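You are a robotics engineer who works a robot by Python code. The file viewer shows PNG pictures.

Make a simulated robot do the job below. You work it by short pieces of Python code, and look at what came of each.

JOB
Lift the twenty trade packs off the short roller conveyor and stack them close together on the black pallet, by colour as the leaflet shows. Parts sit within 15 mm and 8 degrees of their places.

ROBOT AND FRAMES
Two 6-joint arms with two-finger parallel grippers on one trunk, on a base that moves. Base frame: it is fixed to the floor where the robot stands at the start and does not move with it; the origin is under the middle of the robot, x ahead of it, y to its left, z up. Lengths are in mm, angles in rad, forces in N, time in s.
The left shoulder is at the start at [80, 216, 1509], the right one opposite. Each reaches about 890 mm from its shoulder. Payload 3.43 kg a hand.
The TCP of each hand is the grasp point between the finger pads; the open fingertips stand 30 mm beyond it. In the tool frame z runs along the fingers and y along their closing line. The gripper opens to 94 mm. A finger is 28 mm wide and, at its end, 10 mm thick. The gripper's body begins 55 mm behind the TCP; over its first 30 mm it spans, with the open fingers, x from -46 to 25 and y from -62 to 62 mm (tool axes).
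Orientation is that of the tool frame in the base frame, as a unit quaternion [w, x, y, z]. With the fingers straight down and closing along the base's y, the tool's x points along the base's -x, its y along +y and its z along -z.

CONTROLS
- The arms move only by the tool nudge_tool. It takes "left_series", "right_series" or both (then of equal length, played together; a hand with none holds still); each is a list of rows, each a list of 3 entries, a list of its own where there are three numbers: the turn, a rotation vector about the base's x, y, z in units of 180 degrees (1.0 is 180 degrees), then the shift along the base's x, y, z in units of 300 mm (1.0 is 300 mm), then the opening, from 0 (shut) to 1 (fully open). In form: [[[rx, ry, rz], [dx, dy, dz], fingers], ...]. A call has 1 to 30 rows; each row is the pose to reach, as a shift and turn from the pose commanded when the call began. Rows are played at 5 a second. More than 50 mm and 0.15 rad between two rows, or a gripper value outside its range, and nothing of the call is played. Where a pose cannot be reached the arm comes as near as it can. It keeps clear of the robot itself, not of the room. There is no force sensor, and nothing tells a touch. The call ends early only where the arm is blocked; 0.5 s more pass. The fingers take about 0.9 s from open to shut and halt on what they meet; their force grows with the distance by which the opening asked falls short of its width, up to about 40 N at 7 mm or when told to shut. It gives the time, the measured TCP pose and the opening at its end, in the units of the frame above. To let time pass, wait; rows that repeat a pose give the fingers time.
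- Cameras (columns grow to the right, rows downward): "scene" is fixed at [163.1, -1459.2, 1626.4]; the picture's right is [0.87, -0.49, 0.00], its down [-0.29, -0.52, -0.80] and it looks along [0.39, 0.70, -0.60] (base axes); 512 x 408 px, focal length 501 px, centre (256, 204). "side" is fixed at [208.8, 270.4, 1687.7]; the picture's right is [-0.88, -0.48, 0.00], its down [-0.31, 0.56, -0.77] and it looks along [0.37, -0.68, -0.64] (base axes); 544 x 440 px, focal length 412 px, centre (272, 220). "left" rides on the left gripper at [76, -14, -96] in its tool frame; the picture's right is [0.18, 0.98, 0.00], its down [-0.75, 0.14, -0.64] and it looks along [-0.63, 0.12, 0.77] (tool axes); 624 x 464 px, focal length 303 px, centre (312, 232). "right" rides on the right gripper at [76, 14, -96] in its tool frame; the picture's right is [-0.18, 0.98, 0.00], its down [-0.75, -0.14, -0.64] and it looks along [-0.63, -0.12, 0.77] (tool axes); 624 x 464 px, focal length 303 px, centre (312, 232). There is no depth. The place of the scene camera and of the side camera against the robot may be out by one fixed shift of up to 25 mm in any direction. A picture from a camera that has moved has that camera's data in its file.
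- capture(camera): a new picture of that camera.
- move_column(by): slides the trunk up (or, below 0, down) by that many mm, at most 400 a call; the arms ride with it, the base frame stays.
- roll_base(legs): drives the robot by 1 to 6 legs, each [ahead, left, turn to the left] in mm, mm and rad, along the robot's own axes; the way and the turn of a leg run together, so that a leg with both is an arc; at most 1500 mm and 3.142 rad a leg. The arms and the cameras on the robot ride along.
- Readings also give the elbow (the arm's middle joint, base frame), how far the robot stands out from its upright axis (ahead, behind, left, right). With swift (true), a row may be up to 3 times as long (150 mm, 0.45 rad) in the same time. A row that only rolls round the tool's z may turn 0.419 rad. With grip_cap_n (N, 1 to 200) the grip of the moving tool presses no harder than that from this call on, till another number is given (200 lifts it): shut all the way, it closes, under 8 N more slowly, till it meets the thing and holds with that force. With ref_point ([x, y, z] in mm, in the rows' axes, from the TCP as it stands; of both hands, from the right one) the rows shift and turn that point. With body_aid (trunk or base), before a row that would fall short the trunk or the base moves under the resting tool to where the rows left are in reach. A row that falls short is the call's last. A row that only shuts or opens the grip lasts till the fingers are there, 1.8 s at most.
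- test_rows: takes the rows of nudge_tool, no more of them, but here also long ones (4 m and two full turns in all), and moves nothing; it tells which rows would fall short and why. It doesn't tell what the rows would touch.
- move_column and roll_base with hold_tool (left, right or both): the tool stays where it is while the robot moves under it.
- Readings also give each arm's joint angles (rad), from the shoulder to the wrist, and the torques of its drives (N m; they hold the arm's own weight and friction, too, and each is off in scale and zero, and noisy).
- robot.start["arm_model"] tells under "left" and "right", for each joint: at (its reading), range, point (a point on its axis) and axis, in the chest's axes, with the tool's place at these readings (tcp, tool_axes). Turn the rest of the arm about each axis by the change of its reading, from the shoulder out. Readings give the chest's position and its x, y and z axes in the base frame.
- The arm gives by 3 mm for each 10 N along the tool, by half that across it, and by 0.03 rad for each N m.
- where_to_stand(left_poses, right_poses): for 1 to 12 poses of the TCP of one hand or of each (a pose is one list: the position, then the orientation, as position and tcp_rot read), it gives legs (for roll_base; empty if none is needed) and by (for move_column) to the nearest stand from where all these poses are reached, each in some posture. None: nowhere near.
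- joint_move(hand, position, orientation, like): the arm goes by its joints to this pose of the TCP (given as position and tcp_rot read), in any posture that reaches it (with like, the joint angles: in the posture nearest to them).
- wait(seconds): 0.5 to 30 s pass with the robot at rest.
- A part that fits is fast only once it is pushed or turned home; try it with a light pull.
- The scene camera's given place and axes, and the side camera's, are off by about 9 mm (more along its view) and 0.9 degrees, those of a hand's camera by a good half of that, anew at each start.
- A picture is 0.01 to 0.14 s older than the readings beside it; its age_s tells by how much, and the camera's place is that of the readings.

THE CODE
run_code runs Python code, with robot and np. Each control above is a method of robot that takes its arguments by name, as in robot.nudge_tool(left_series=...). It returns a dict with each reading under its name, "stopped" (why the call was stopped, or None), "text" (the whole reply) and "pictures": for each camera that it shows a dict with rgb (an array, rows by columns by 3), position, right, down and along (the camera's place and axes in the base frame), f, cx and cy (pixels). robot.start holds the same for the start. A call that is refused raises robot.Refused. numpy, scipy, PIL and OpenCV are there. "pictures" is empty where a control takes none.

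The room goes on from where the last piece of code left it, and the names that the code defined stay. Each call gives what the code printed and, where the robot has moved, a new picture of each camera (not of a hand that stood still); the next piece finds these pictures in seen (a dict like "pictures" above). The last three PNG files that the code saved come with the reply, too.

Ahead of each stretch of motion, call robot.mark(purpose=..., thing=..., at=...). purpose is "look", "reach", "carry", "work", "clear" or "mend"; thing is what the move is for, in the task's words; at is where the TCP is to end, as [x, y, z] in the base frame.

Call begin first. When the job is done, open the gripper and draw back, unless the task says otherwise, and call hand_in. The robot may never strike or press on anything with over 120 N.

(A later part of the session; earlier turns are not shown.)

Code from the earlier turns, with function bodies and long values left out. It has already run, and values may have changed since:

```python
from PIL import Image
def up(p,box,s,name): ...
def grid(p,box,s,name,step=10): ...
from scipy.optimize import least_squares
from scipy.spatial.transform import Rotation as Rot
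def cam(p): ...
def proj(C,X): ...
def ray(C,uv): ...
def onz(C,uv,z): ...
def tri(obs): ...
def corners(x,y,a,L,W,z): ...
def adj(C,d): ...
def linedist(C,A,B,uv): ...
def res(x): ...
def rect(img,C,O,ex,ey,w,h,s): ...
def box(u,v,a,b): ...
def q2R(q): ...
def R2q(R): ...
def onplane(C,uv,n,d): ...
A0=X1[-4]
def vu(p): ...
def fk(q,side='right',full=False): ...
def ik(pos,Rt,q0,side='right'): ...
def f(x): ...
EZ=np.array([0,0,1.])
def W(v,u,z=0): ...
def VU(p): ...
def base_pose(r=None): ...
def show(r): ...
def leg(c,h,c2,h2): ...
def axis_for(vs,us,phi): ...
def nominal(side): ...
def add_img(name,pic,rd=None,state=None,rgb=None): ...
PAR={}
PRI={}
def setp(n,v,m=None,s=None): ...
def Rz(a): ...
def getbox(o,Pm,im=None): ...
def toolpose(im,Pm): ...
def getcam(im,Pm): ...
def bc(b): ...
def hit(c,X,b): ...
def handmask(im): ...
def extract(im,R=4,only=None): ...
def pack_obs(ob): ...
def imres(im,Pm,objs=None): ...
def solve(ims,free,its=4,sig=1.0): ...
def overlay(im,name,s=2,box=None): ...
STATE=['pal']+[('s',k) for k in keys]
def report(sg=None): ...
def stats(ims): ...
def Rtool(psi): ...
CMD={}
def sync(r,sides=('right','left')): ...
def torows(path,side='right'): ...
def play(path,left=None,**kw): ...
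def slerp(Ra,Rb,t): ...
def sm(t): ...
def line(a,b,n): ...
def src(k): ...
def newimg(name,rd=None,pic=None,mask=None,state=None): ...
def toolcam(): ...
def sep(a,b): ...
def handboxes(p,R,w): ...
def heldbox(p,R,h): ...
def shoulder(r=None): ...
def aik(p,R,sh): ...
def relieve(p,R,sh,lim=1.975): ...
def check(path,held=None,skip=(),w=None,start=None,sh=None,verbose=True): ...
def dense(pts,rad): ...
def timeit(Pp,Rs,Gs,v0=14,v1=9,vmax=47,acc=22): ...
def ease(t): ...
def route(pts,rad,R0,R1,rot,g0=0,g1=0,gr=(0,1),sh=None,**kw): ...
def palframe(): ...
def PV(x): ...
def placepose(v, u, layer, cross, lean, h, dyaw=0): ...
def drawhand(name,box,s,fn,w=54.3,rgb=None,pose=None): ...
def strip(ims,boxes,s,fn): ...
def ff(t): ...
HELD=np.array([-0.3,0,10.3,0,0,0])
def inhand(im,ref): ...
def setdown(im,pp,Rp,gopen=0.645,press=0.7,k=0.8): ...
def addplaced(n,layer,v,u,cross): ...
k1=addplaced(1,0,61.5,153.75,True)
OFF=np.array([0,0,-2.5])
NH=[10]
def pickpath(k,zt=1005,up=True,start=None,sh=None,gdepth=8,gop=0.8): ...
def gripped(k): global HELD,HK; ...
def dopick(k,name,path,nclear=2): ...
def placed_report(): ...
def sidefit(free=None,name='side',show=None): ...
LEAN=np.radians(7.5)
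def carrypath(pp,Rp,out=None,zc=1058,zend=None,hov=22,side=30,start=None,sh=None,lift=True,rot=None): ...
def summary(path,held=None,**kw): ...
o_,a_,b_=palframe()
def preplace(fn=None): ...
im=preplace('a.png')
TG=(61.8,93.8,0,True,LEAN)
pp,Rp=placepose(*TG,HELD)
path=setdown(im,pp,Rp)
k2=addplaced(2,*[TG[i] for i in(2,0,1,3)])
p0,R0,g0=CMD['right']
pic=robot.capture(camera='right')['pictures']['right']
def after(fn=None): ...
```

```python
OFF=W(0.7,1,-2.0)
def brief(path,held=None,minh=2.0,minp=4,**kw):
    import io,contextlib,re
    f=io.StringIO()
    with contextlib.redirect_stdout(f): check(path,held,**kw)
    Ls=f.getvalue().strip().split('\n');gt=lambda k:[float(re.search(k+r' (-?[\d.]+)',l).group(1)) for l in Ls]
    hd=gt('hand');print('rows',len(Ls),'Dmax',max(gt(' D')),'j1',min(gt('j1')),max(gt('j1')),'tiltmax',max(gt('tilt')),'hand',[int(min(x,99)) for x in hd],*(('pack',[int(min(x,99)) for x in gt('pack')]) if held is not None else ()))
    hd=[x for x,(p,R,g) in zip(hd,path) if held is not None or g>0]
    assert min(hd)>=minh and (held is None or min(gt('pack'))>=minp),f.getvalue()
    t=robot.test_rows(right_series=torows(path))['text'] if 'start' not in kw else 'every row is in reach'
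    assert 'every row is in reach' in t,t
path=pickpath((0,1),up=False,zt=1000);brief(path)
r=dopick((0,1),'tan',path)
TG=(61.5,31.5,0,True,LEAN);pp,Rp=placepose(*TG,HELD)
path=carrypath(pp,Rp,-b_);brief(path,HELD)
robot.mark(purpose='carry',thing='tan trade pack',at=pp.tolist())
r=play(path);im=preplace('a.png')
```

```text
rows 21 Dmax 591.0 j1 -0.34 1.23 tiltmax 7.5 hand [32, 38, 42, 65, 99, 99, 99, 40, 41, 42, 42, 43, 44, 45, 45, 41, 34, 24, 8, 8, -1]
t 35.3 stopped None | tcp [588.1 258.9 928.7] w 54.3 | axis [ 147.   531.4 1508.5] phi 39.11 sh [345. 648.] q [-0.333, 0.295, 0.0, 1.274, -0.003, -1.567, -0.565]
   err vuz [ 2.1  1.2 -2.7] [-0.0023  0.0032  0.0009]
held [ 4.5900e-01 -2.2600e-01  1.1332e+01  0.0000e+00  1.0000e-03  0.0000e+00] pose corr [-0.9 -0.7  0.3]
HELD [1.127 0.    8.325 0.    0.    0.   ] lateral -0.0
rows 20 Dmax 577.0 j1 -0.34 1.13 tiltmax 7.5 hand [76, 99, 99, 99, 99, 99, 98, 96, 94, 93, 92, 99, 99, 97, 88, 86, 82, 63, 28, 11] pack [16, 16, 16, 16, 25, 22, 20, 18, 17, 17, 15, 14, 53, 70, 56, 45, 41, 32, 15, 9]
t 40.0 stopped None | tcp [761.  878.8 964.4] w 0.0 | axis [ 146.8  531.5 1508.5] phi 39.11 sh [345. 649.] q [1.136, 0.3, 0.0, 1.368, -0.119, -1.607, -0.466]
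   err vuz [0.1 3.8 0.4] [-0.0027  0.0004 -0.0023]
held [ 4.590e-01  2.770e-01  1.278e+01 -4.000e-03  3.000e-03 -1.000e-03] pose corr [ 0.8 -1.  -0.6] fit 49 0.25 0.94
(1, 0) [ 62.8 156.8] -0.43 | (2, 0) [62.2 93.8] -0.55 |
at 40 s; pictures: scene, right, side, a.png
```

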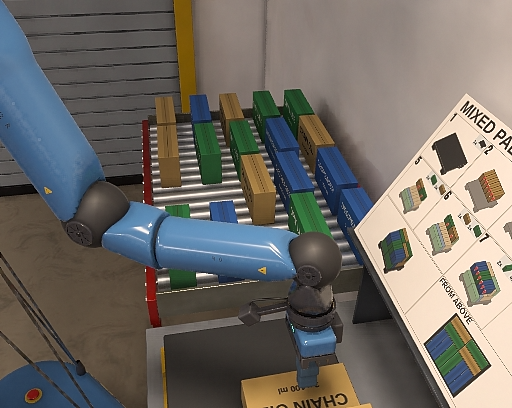

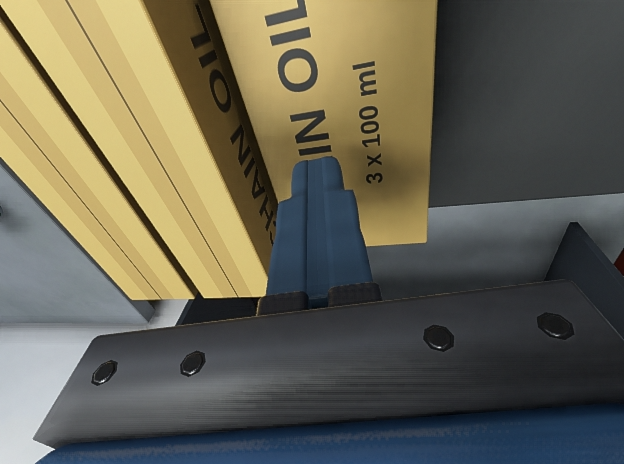

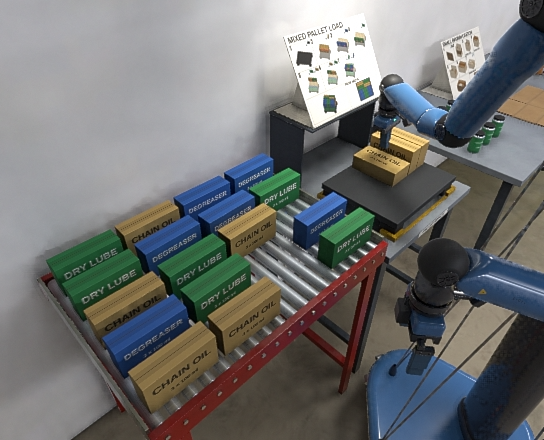

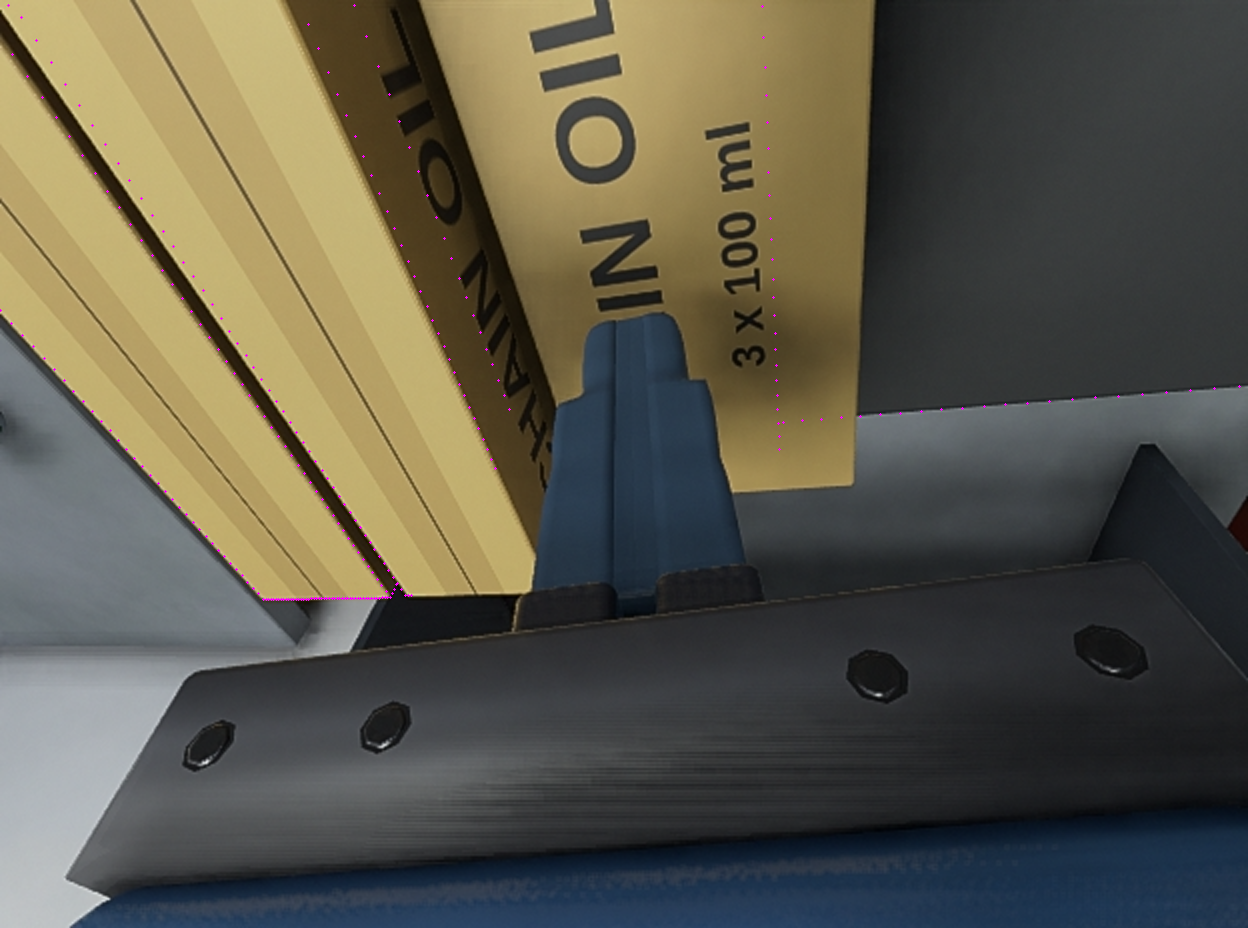

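```python
_gb=getbox
def getbox(o,Pm,im=None):
    if o[0]=='l':
        L,Wd,H=Pm['dim'];p=Pm[o];return np.array([p[0],p[1],Pm['pal'][5]+Wd/2]),Rz(p[2]),np.array([H/2,L/2,Wd/2])
    return _gb(o,Pm,im)
C=getcam(im,PAR);zt=PAR['pal'][5]+56
for uv in[(426.5,242.5),(437,0),(211,0),(277,200)]: print(PV(onz(C,uv,zt)).round(1))
A_=onz(C,(426.5,242.5),zt);B_=onz(C,(437,0),zt);d=(A_-B_)/np.linalg.norm(A_-B_);n=np.cross(d,EZ)
cen=A_-d*90+n*49.2;LK=('l',0);setp(LK,[cen[0],cen[1],np.arctan2(d[1],d[0])+np.pi/2],s=[4,4,.03]);STATE.append(LK)
im['state']=list(STATE);PAR[('i',im['id'])][:]=0
sd_=newimg('side',mask=[[(372,70),(405,70),(480,110),(470,145),(400,120),(395,150),(378,150)]]);sc_=newimg('scene',mask=[[(0,0),(110,180),(345,230),(345,360),(320,392),(295,392),(240,320),(60,250),(0,150)],[(350,228),(466,90),(512,90),(512,408),(440,408)]])
for R in(5,3):
    for i_ in(im,sd_,sc_): i_['obs']=pack_obs(extract(i_,R if i_ is im else 2))
    solve([im,sd_,sc_],[LK,k1,k2,('i',im['id'])])
placed_report();print('lying',PV([*PAR[LK][:2],0]).round(1),np.degrees(PAR[LK][2]-PAR['pal'][2])-90,VU(PAR[('i',im['id'])][:3]))
for i_ in(sd_,sc_): print({o[1]:round(float(np.median(np.abs(v))),2) for o,v in imres(i_,PAR).items() if o[0]=='s'})
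overlay(im,'a.png');overlay(sd_,'b.png',5,(260,110,480,290));print(r['text'])
```

```text
[148.1 -40.9  56. ]
[  6.1 -39.   56. ]
[-12.6  60.1  56. ]
[99.9 59.4 56. ]
(1, 0) [ 62.3 156.4] -0.54 | (2, 0) [62.2 94.7] 0.55 | 
lying [  58.5   10.7 -830.6] 0.9295582081372515 [ 1.26781877 -0.25498174 -1.57646015]
{(0, 0): 0.2, (0, 2): 0.17, (0, 3): 0.17, (1, 0): 0.19, (1, 2): 0.2, (1, 3): 0.13, (2, 1): 0.18, (2, 2): 0.19, (2, 3): 0.2, (3, 0): 0.24, (3, 1): 0.23, (3, 2): 0.28, (3, 3): 0.16, (4, 0): 0.17, (4, 1): 0.1, (4, 2): 0.12, (4, 3): 0.14}
{(0, 2): 0.15, (0, 3): 0.22, (1, 0): 0.45, (1, 2): 0.23, (1, 3): 0.09, (2, 1): 0.14, (2, 2): 0.14, (2, 3): 0.13, (3, 0): 0.16, (3, 1): 0.12, (3, 2): 0.19, (3, 3): 0.17, (4, 0): 0.17, (4, 1): 0.21, (4, 2): 0.11, (4, 3): 0.19}
t: 40.0
left_position: [169.7, -243.2, 1021.4]
left_tcp_rot: [0.0, -0.185, 0.983, -0.001]
left_gripper_width: 93.9
left_joint angles: [0.002, -0.386, 0.0, 2.286, 0.0, -1.901, -0.002]
left_joint torques: [-0.31, 2.37, 0.25, 6.23, 0.09, -0.03, 0.11]
left_elbow: [-119.7, -357.4, 1161.3]
right_position: [457.2, -1068.8, 964.4]
right_tcp_rot: [-0.01, 0.152, 0.986, -0.066]
right_gripper_width: 0.0
right_joint angles: [1.136, 0.3, 0.0, 1.368, -0.119, -1.607, -0.466]
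right_joint torques: [-0.28, 12.3, -0.21, 6.99, -0.2, 0.12, 0.03]
right_elbow: [235.3, -818.6, 1176.4]
right joints allow a turn about the tool's z of: [3.316, -2.443]
trunk travel left (down, up): [-840.0, 0.0]
robot x, y, heading: [-21.4, -549.5, 0.376]
stands out: [336.0, 347.0, 348.0, 703.0]
chest position: [-22.1, -551.0, 1508.5]
chest axes: [[0.9312, 0.3644, -0.0001], [-0.3644, 0.9312, 0.0], [0.0001, 0.0, 1.0]]
at 40 s; pictures: a.png, b.png
```

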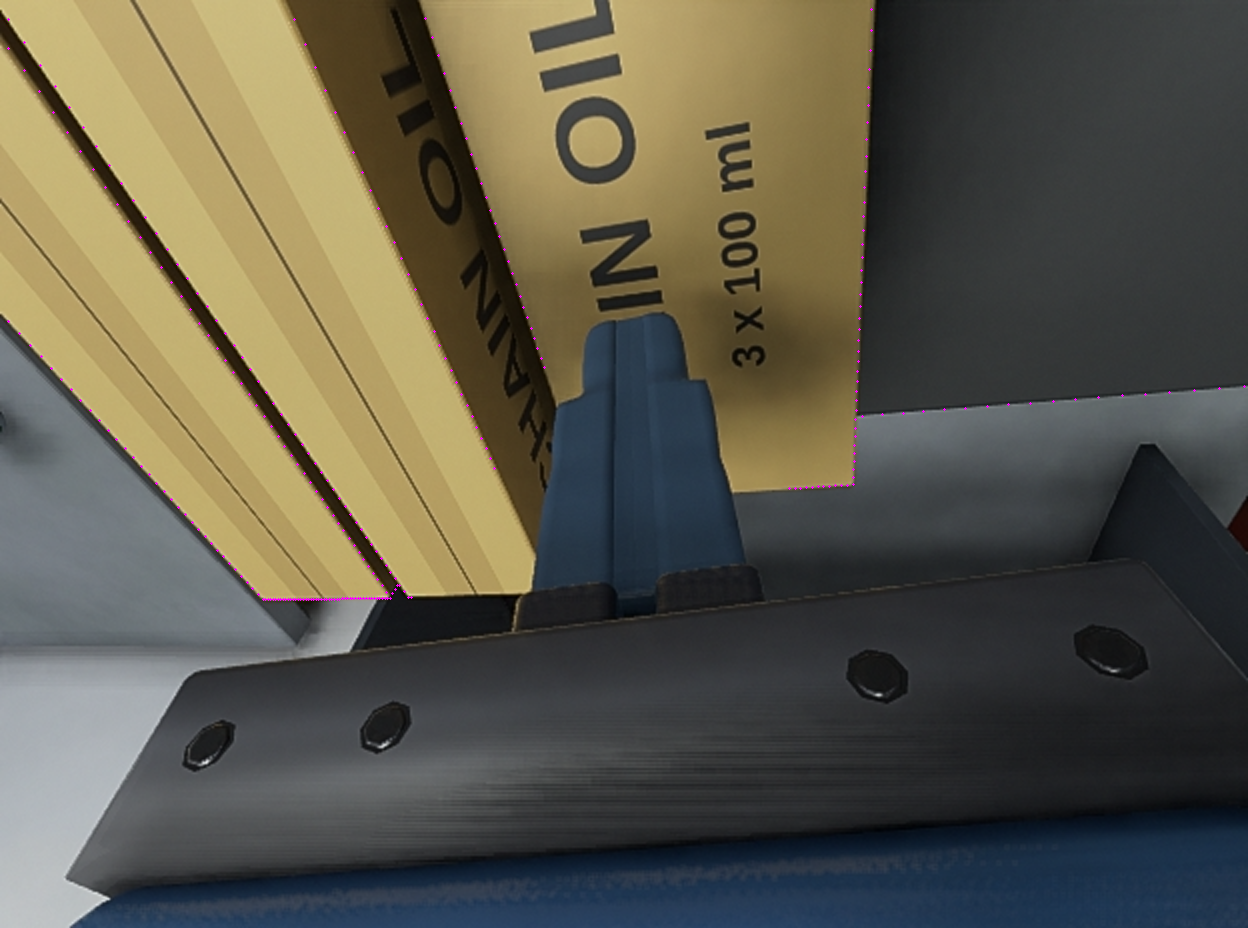

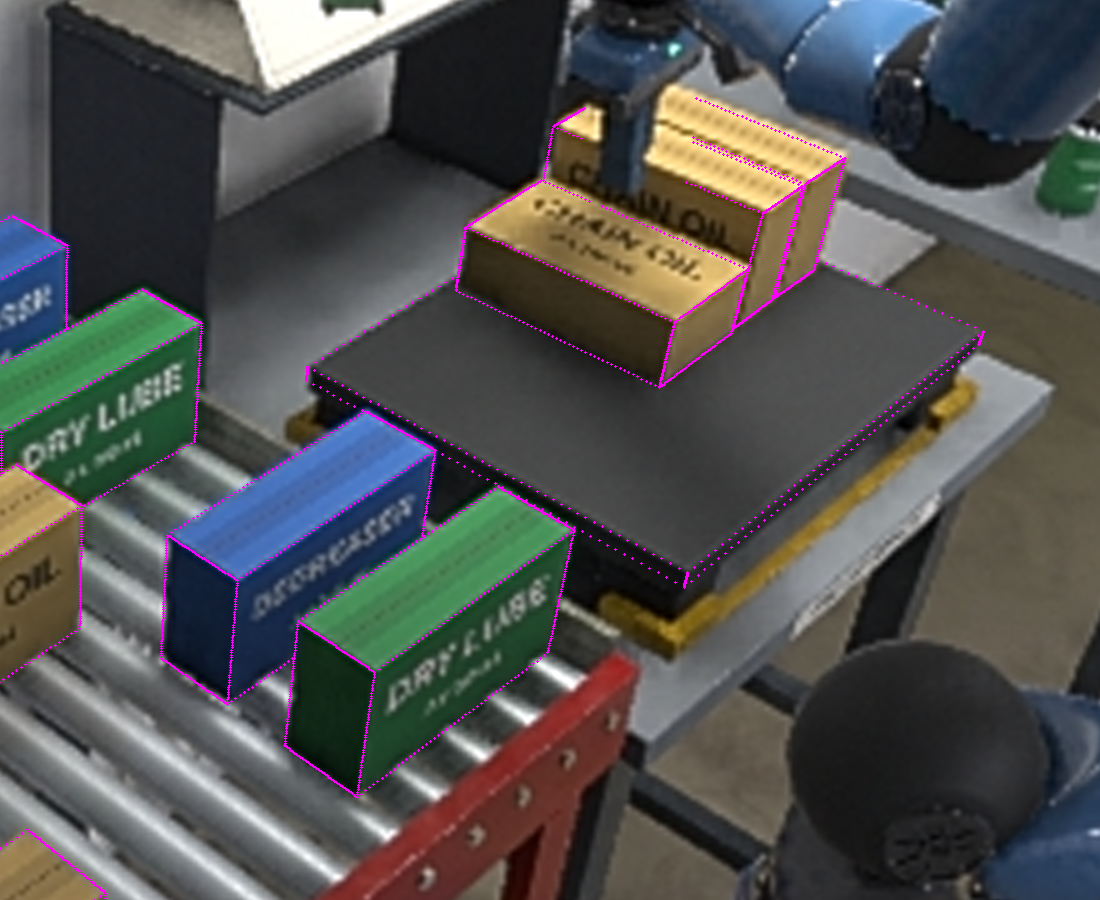

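```python
lp=PAR[LK];lb=getbox(LK,PAR)
es=lb[1][:,0]*(-1 if lb[1][:,0]@b_>0 else 1);PIV=lb[0]+es*PAR['dim'][2]/2-EZ*28;axr=np.cross(EZ,es)
Rb0=Rtool(lp[2]-np.pi/2-A0-np.pi);TIP=np.array([0,-9,30.]);OFF=W(0.7,1.5,-1.5)
def tippose(s,z,al):
    R=Rot.from_rotvec(axr*np.radians(al)).as_matrix()@Rb0;return (PIV+es*s+EZ*z-R@TIP-OFF,R,0.0)
def arc(th,dl,e=7):
    t=np.radians(th);h=56-dl;return tippose(-e*np.cos(t)+h*np.sin(t),e*np.sin(t)+h*np.cos(t),-8+50*th/68)
a0=arc(0,-14);p0,R0,_=CMD['right']
path=route([p0,a0[0]+EZ*12,arc(0,-1)[0]],[(30,20)],R0,a0[1],(0,1.2),v1=6)+[arc(0,3),arc(1,4.5)]+[arc(t,4.5) for t in(5,10,16,22,27,30)]
summary(path);print(robot.test_rows(right_series=torows(path))['text'])
rest=[arc(t,4.5+(t-30)/38) for t in(35,42,49,56,62,68)]+[tippose(s,26,42) for s in(50,56,62,68)]
summary(rest,start=path[-1],skip=[LK]);print(robot.test_rows(right_series=torows(path+rest))['text'])
```

```text
0 [759. 857. 957.] st 20 0.08 tilt 3.1 g 0.0 q6 1.63 D 575 j1 1.13 hand 24.6 (p,2,0)
1 [757. 837. 947.] st 22 0.13 tilt 4.0 g 0.0 q6 1.65 D 582 j1 1.14 hand 28.1 (l,0)
2 [756. 826. 931.] st 20 0.07 tilt 8.0 g 0.0 q6 1.63 D 594 j1 1.15 hand 9.2 (l,0)
3 [756. 826. 920.] st 11 0.0 tilt 8.0 g 0.0 q6 1.59 D 601 j1 1.15 hand -1.4 (l,0)
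4 [756. 826. 916.] st 4 0.0 tilt 8.0 g 0.0 q6 1.58 D 603 j1 1.15 hand -5.4 (l,0)
5 [756. 824. 915.] st 2 0.01 tilt 7.3 g 0.0 q6 1.57 D 602 j1 1.14 hand -6.4 (l,0)
6 [756. 819. 915.] st 5 0.05 tilt 4.3 g 0.0 q6 1.56 D 596 j1 1.11 hand -5.6 (l,0)
7 [755. 813. 914.] st 6 0.06 tilt 0.6 g 0.0 q6 1.54 D 590 j1 1.07 hand -3.8 (l,0)
8 [755. 805. 913.] st 8 0.08 tilt 3.8 g 0.0 q6 1.52 D 585 j1 1.02 hand -2.3 (l,0)
9 [755. 797. 911.] st 8 0.08 tilt 8.2 g 0.0 q6 1.49 D 582 j1 0.97 hand -1.7 (l,0)
10 [755. 791. 909.] st 7 0.06 tilt 11.9 g 0.0 q6 1.47 D 581 j1 0.92 hand -1.6 (l,0)
11 [755. 788. 907.] st 4 0.04 tilt 14.1 g 0.0 q6 1.46 D 581 j1 0.90 hand -1.3 (l,0)

every row is in reach
0 [755. 782. 904.] st 7 0.06 tilt 17.7 g 0.0 q6 1.44 D 583 j1 0.85 hand 33.5 pal
1 [755. 774. 899.] st 9 0.09 tilt 22.9 g 0.0 q6 1.42 D 588 j1 0.80 hand 26.3 pal
2 [754. 767. 893.] st 9 0.09 tilt 28.0 g 0.0 q6 1.40 D 596 j1 0.74 hand 18.5 pal
3 [754. 761. 886.] st 9 0.09 tilt 33.2 g 0.0 q6 1.38 D 607 j1 0.68 hand 10.4 pal
4 [754. 757. 880.] st 8 0.08 tilt 37.6 g 0.0 q6 1.37 D 619 j1 0.64 hand 3.3 pal
5 [754. 752. 874.] st 8 0.08 tilt 42.0 g 0.0 q6 1.36 D 632 j1 0.60 hand -4.0 pal
6 [754. 747. 874.] st 6 0.0 tilt 42.0 g 0.0 q6 1.37 D 632 j1 0.59 hand -3.7 pal
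7 [754. 741. 874.] st 6 0.0 tilt 42.0 g 0.0 q6 1.38 D 632 j1 0.57 hand -3.4 pal
8 [754. 735. 874.] st 6 0.0 tilt 42.0 g 0.0 q6 1.39 D 632 j1 0.56 hand -3.4 pal
9 [754. 729. 874.] st 6 0.0 tilt 42.0 g 0.0 q6 1.40 D 633 j1 0.54 hand -3.4 pal

every row is in reach
at 40 s; pictures: scene, side
```

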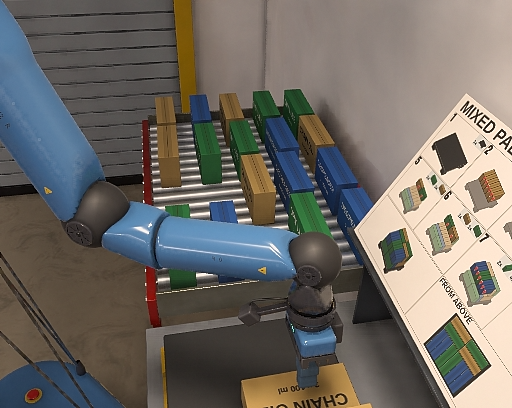

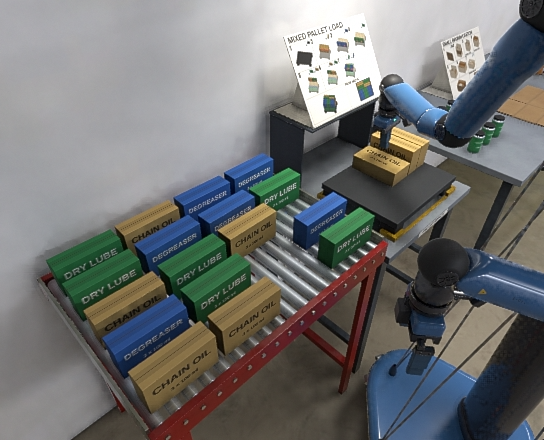

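```python
robot.mark(purpose='mend',thing='fallen tan trade pack',at=rest[-1][0].tolist())
r=play(path);print(r['right_joint torques'])
grid(robot.capture(camera='side')['pictures']['side'],(320,100,470,230),7,'a.png')
```

```text
t 42.9 stopped None | tcp [757.4 788.9 912.2] w 0.0 | axis [ 144.3  530.3 1508.6] phi 39.11 sh [342. 647.] q [0.899, 0.188, 0.0, 1.344, -0.246, -1.47, -0.22]
   err vuz [2.4 1.2 5.1] [-0.0065  0.0084 -0.0008]
[-0.4, 5.67, -0.56, 2.47, 0.77, -0.21, 0.07]
at 43 s; pictures: scene, right, side, a.png
```

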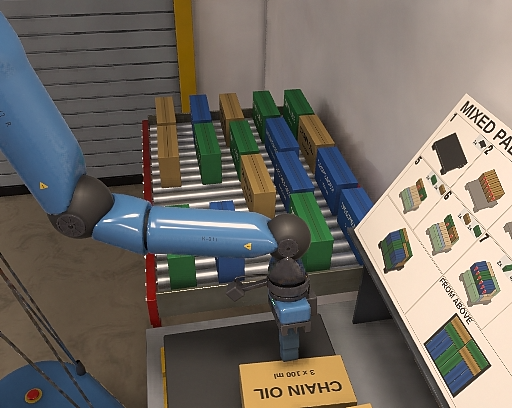

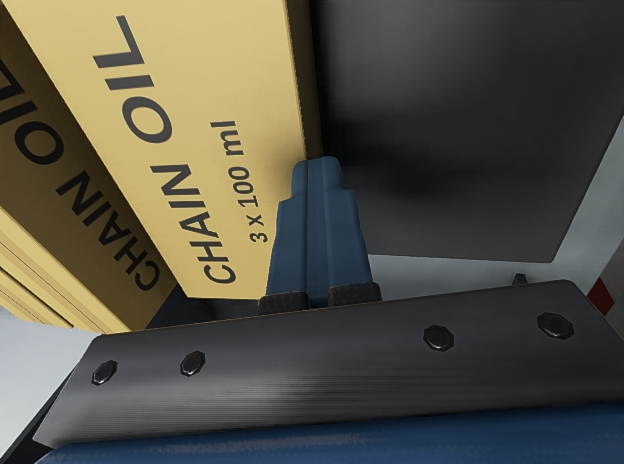

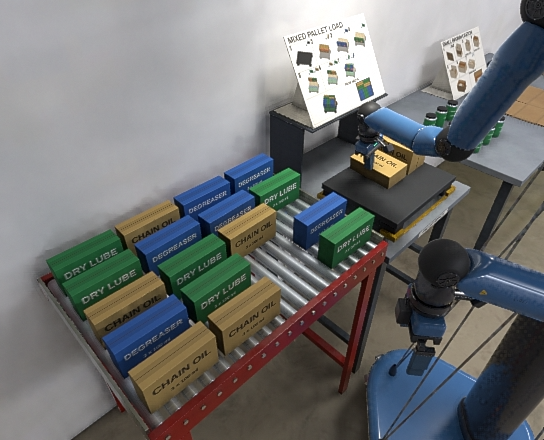

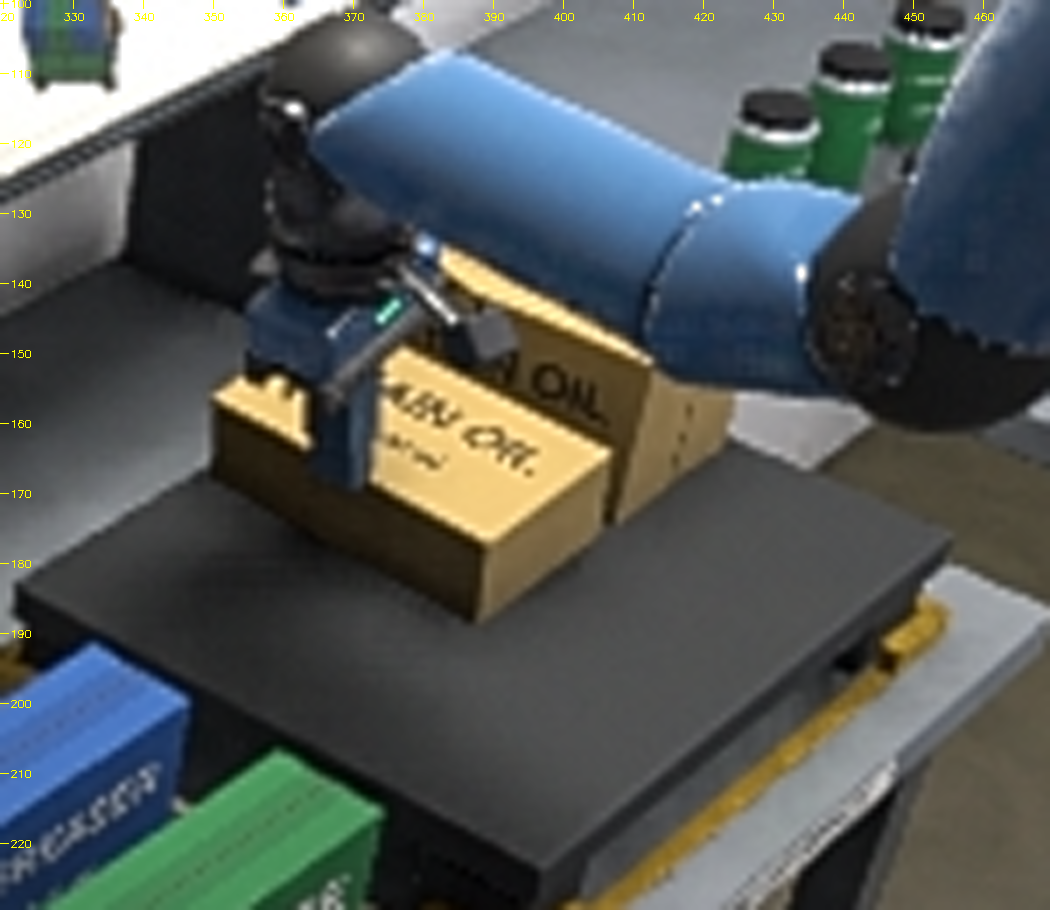

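```python
def getbox(o,Pm,im=None):
    if o[0]=='l':
        L,Wd,H=Pm['dim'];p=Pm[o];return np.array([p[0],p[1],Pm['pal'][5]+Wd/2]),Rz(p[2]),np.array([H/2,L/2,Wd/2])
    if o[0]=='t':   # pivot s, along shift, yaw, roll
        L,Wd,H=Pm['dim'];p=Pm[o];e=Rz(p[2])@es;ax=np.cross(EZ,e);Q=Rot.from_rotvec(ax*p[3]).as_matrix()
        return PIV+es*p[0]+axr*p[1]+Q@(-e*H/2+EZ*Wd/2),Q@np.array([e,ax,EZ]).T,np.array([H/2,L/2,Wd/2])
    return _gb(o,Pm,im)
STATE.remove(LK);TK=('t',0);STATE.append(TK);setp(TK,[8,0,0,.1],s=[10,5,.05,.3])
def tfit(init_pts=None):
    a=newimg('right');b=newimg('side');c=newimg('scene')
    if init_pts:
        def f(x):
            PAR[TK][:]=x;cs=bc(getbox(TK,PAR));o=[]
            for i_,uv in init_pts:
                q=proj(getcam((a,b,c)[i_],PAR),cs);o+=list(q[np.linalg.norm(q-uv,axis=1).argmin()]-uv)
            return o
        s=least_squares(f,PAR[TK].copy(),x_scale=[10,10,.1,.1]);PAR[TK][:]=s.x;print(s.x,s.fun.round(1))
    PRI[TK]=(PAR[TK].copy(),np.array([5,5,.05,.1]))
    for R in(4,3,2):
        for i_ in(a,b,c): i_['obs']=pack_obs(extract(i_,R if i_ is a else 2))
        solve([a,b,c],[TK,('i',a['id'])])
    pt,Rt=toolpose(a,PAR);bx=getbox(TK,PAR);loc=lambda y:((pt+Rt@[0,y,30]-bx[0])@bx[1]-bx[2]*[1,0,1]).round(1)
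    print('pivot s %.1f along %.1f yaw %.1f roll %.1f'%(PAR[TK][0],PAR[TK][1],*np.degrees(PAR[TK][2:])),'tip edge rel. to corner (out,along,up)',loc(-10),loc(-7),loc(0))
    overlay(a,'a.png');overlay(b,'b.png',7,(320,100,470,230));return a
ta=tfit([(1,(350.5,156.7)),(1,(389,177.5)),(1,(388,188.7)),(1,(407.5,164.5)),(2,(240,364)),(2,(340,355)),(0,(188,296))])
```

```text
[16.92549436 -1.52397598 -0.0879297   0.11753406] [-0.3  0.2  0.4  0.3 -0.4  1.4 -0.4  0.8 -0.7  0.5  0.8  0.  -0.1  0.2]
pivot s 17.0 along -1.3 yaw -5.1 roll 7.3 tip edge rel. to corner (out,along,up) [-5.5 -1.5 -1.3] [-2.5 -1.2 -1.7] [ 4.4 -0.6 -2.6]
at 43 s; pictures: a.png, b.png
```

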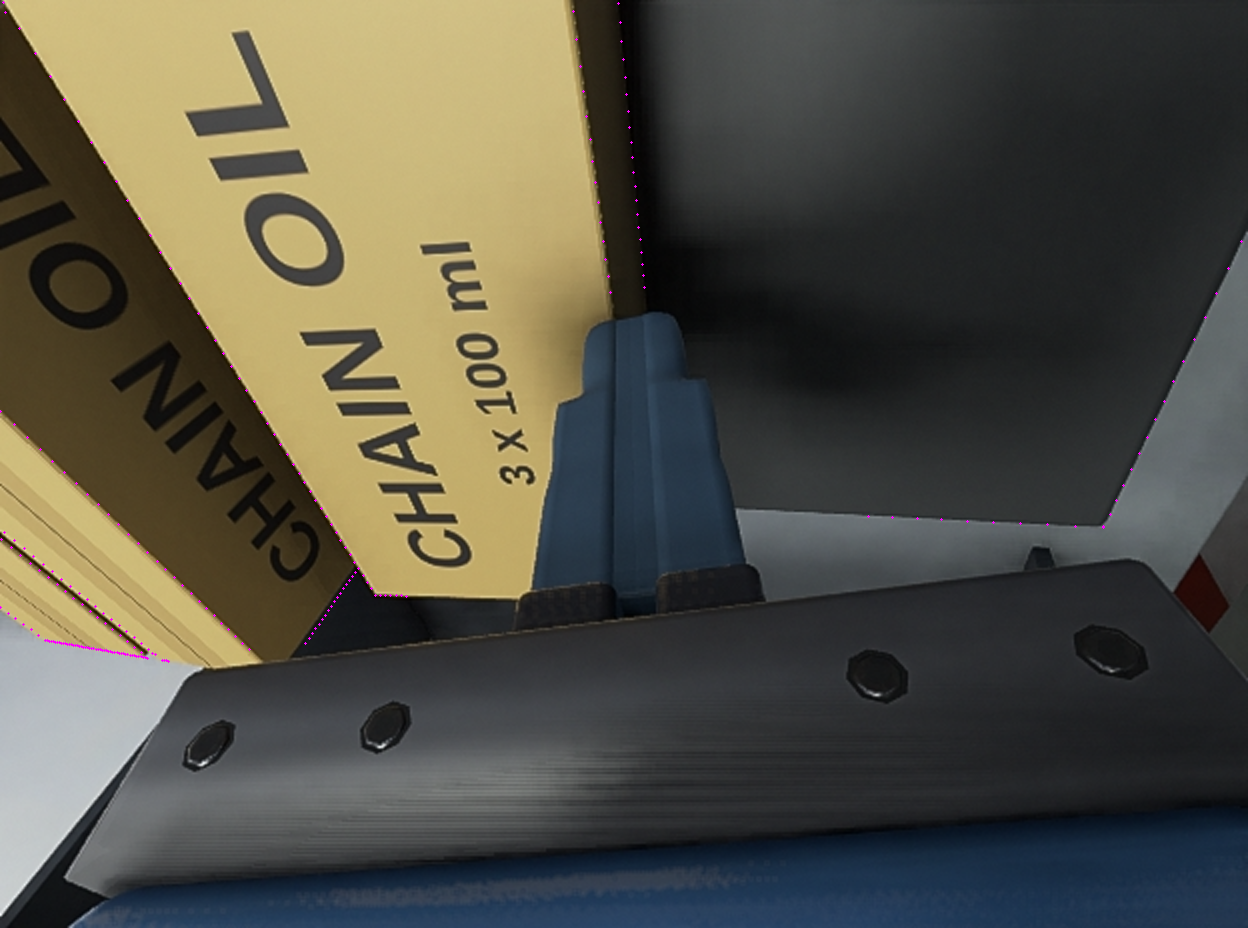

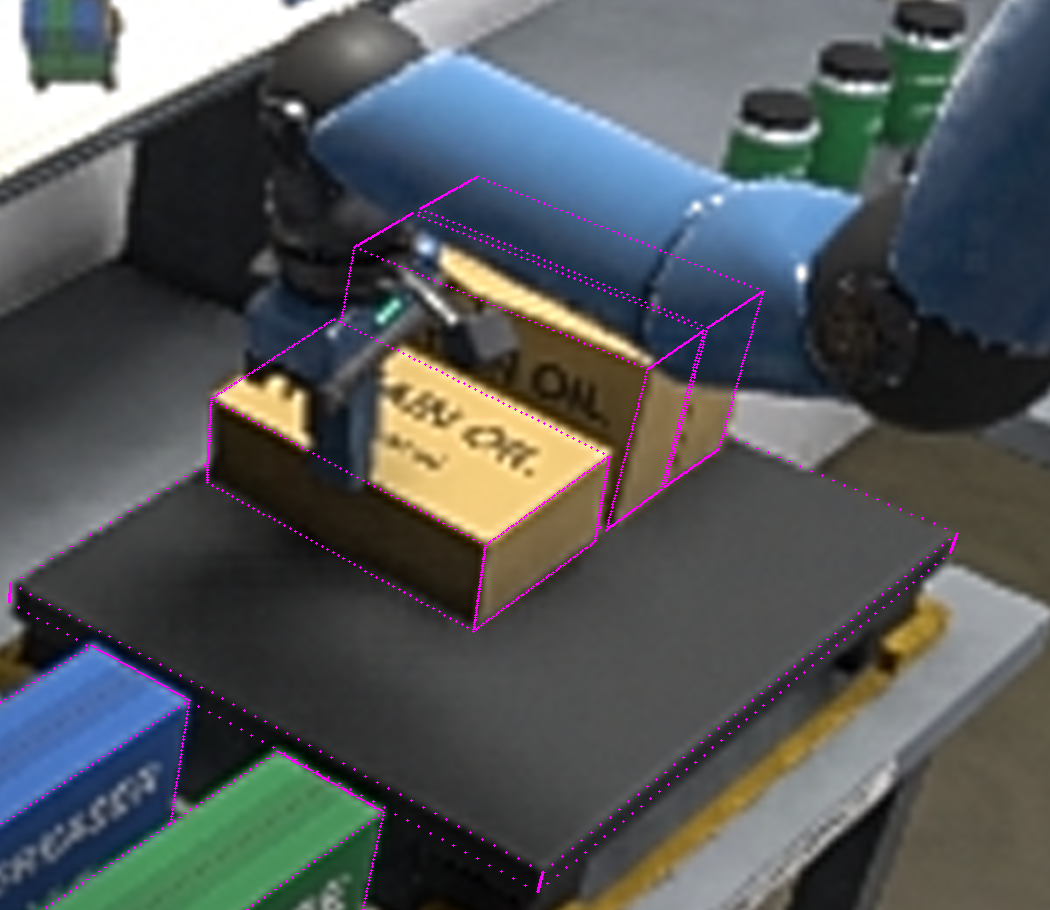

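```python
e2=Rz(PAR[TK][2])@es;ax2=np.cross(EZ,e2);PIV2=PIV+es*PAR[TK][0]+axr*PAR[TK][1]
p0,R0,_=CMD['right'];TIP=np.array([0,-5,30.]);c=p0+R0@TIP+OFF-PIV2
print(c@e2,c@ax2,c[2]);r0=np.hypot(c@e2,c[2]);th0=np.degrees(np.arctan2(c@e2,c[2]));al0=14.1;Rs0=R0.copy();along=c@ax2;print(r0,th0)
def tip2(s,z,al):
    R=Rot.from_rotvec(ax2*np.radians(al-al0)).as_matrix()@Rs0;return (PIV2+e2*s+ax2*along+EZ*z-R@TIP-OFF,R,0.0)
def arc2(th,rr=None):
    rr=rr or r0;t=np.radians(th);return tip2(rr*np.sin(t),rr*np.cos(t),al0+max(0,th-14)*0.55)
path=[arc2(t) for t in(11,14,18,22,26,30,34,37)]
r=play(path);print(r['right_joint torques'])
PAR[TK][3]=np.radians(37);grid(robot.capture(camera='side')['pictures']['side'],(320,100,470,230),7,'a.png')
```

```text
6.440009185911701 1.877590812712724 47.12863655139233
47.566607000162 7.7811312824278485
t 44.7 stopped None | tcp [759.3 758.2 900.6] w 0.0 | axis [ 145.3  528.9 1508.4] phi 39.13 sh [343. 646.] q [0.726, 0.194, 0.0, 1.248, -0.475, -1.442, -0.002]
   err vuz [ 2.5 -1.5  6. ] [-0.0058  0.0064 -0.0005]
[2.28, 5.76, -0.12, 2.6, -0.19, -0.38, 0.05]
at 45 s; pictures: scene, right, side, a.png
```

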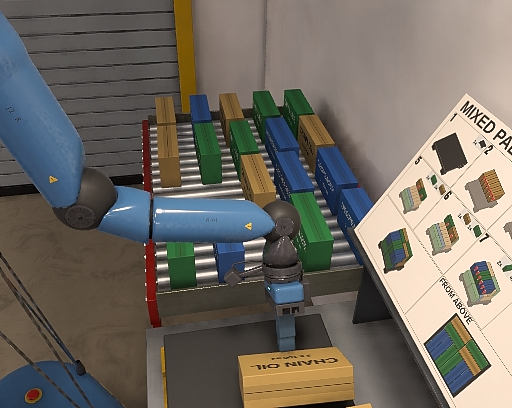

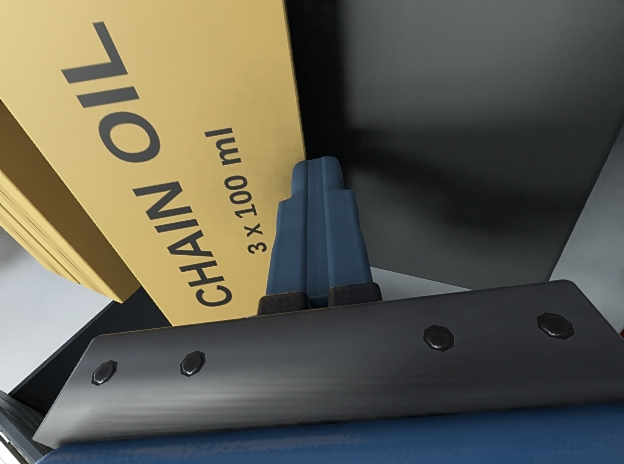

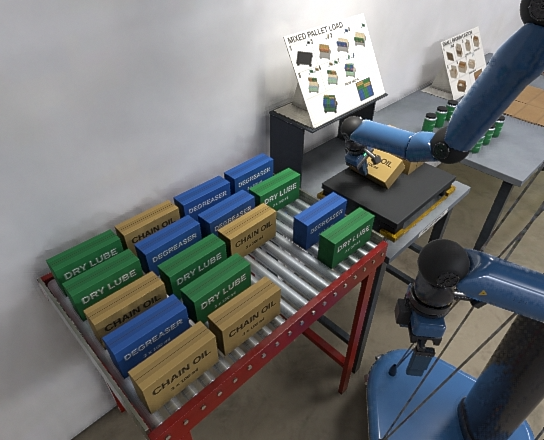

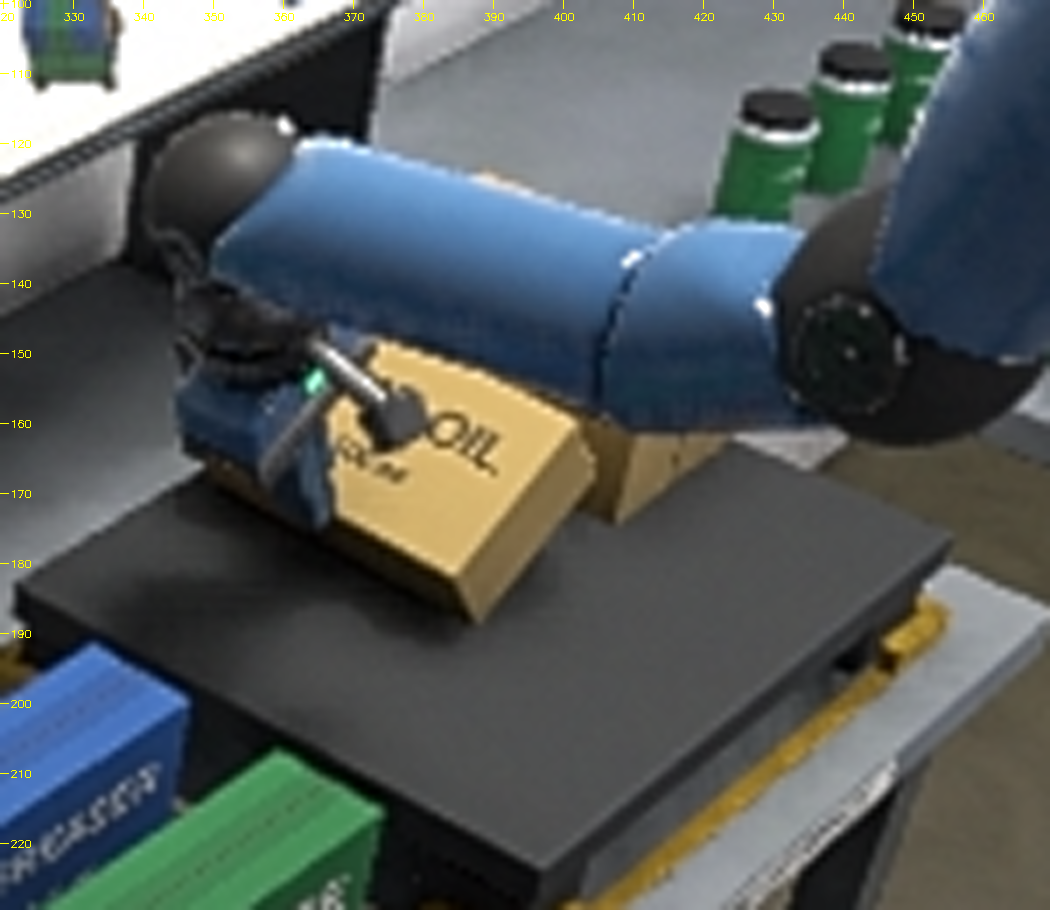

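```python
ta=tfit([(1,(385,182)),(1,(388.5,189)),(1,(402.5,159.5)),(1,(405,166)),(2,(239,376)),(2,(353,365)),(0,(173,325))])
```

```text
[14.37398326  1.41465379 -0.09367693  0.62571741] [ 0.1  1.1  0.1  1.2  0.3  1.4  0.7  2.8  1.6  0.6 -1.6  1.5 -0.4  1.7]
pivot s 16.5 along -1.2 yaw -4.9 roll 35.2 tip edge rel. to corner (out,along,up) [-4.8 -0.3 -2. ] [-1.8 -0.  -1.6] [ 5.1  0.5 -0.6]
at 45 s; pictures: a.png, b.png
```

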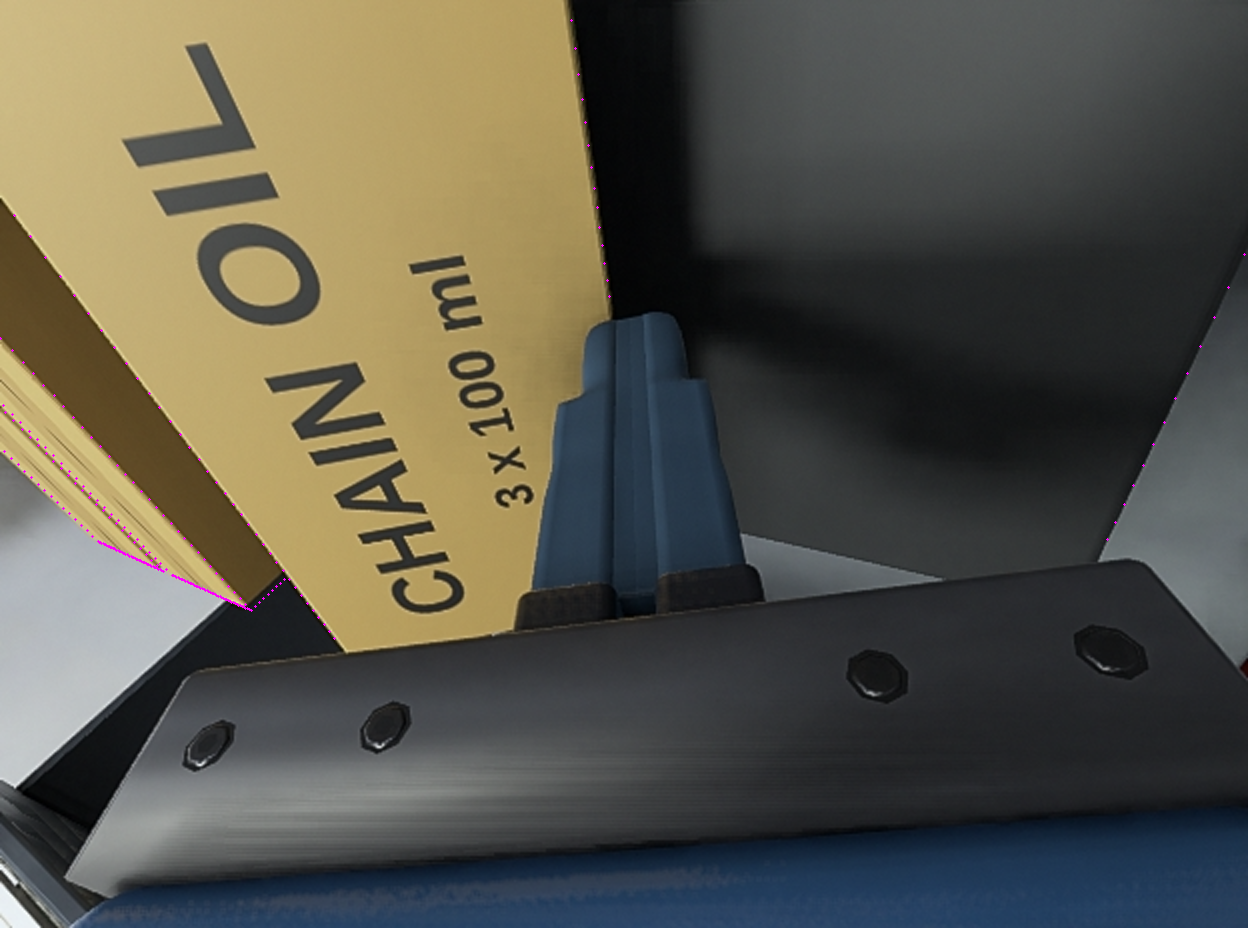

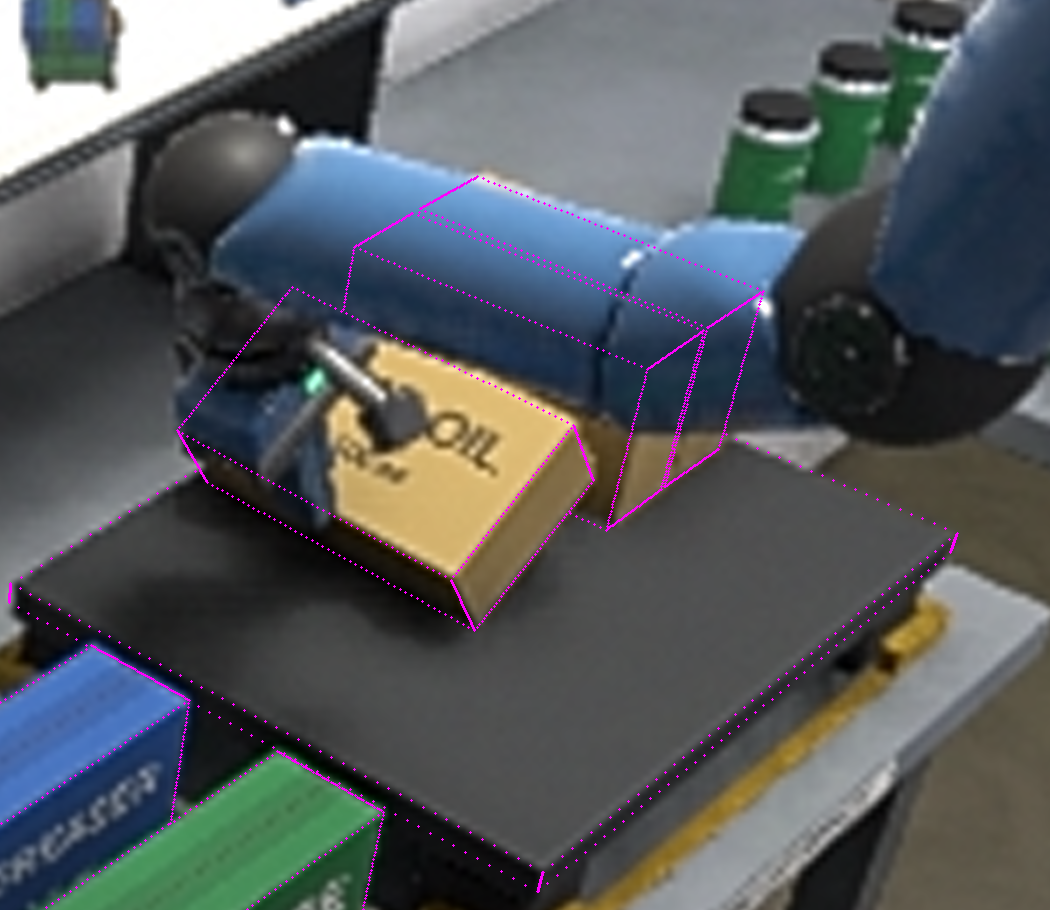

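```python
path=[arc2(t,r0+(t-37)*0.06) for t in(41,45,50,55,60,64,67)]
path+=[tip2(s,z,43.5) for s,z in((50,20),(55,21),(60,23),(67,28),(78,40))]
print(robot.test_rows(right_series=torows(path))['text'])
r=play(path);print(r['right_joint torques'])
```

```text
every row is in reach
t 47.9 stopped None | tcp [761.9 706.6 889.2] w 0.0 | axis [ 147.5  530.1 1508.6] phi 39.11 sh [345. 647.] q [0.489, 0.286, 0.0, 0.974, -0.735, -1.496, 0.309]
   err vuz [ 1.5  2.4 -1.2] [ 0.0029 -0.0025  0.0043]
[0.13, 12.36, -0.29, 5.63, -0.83, -0.31, 0.08]
at 48 s; pictures: scene, right, side
```

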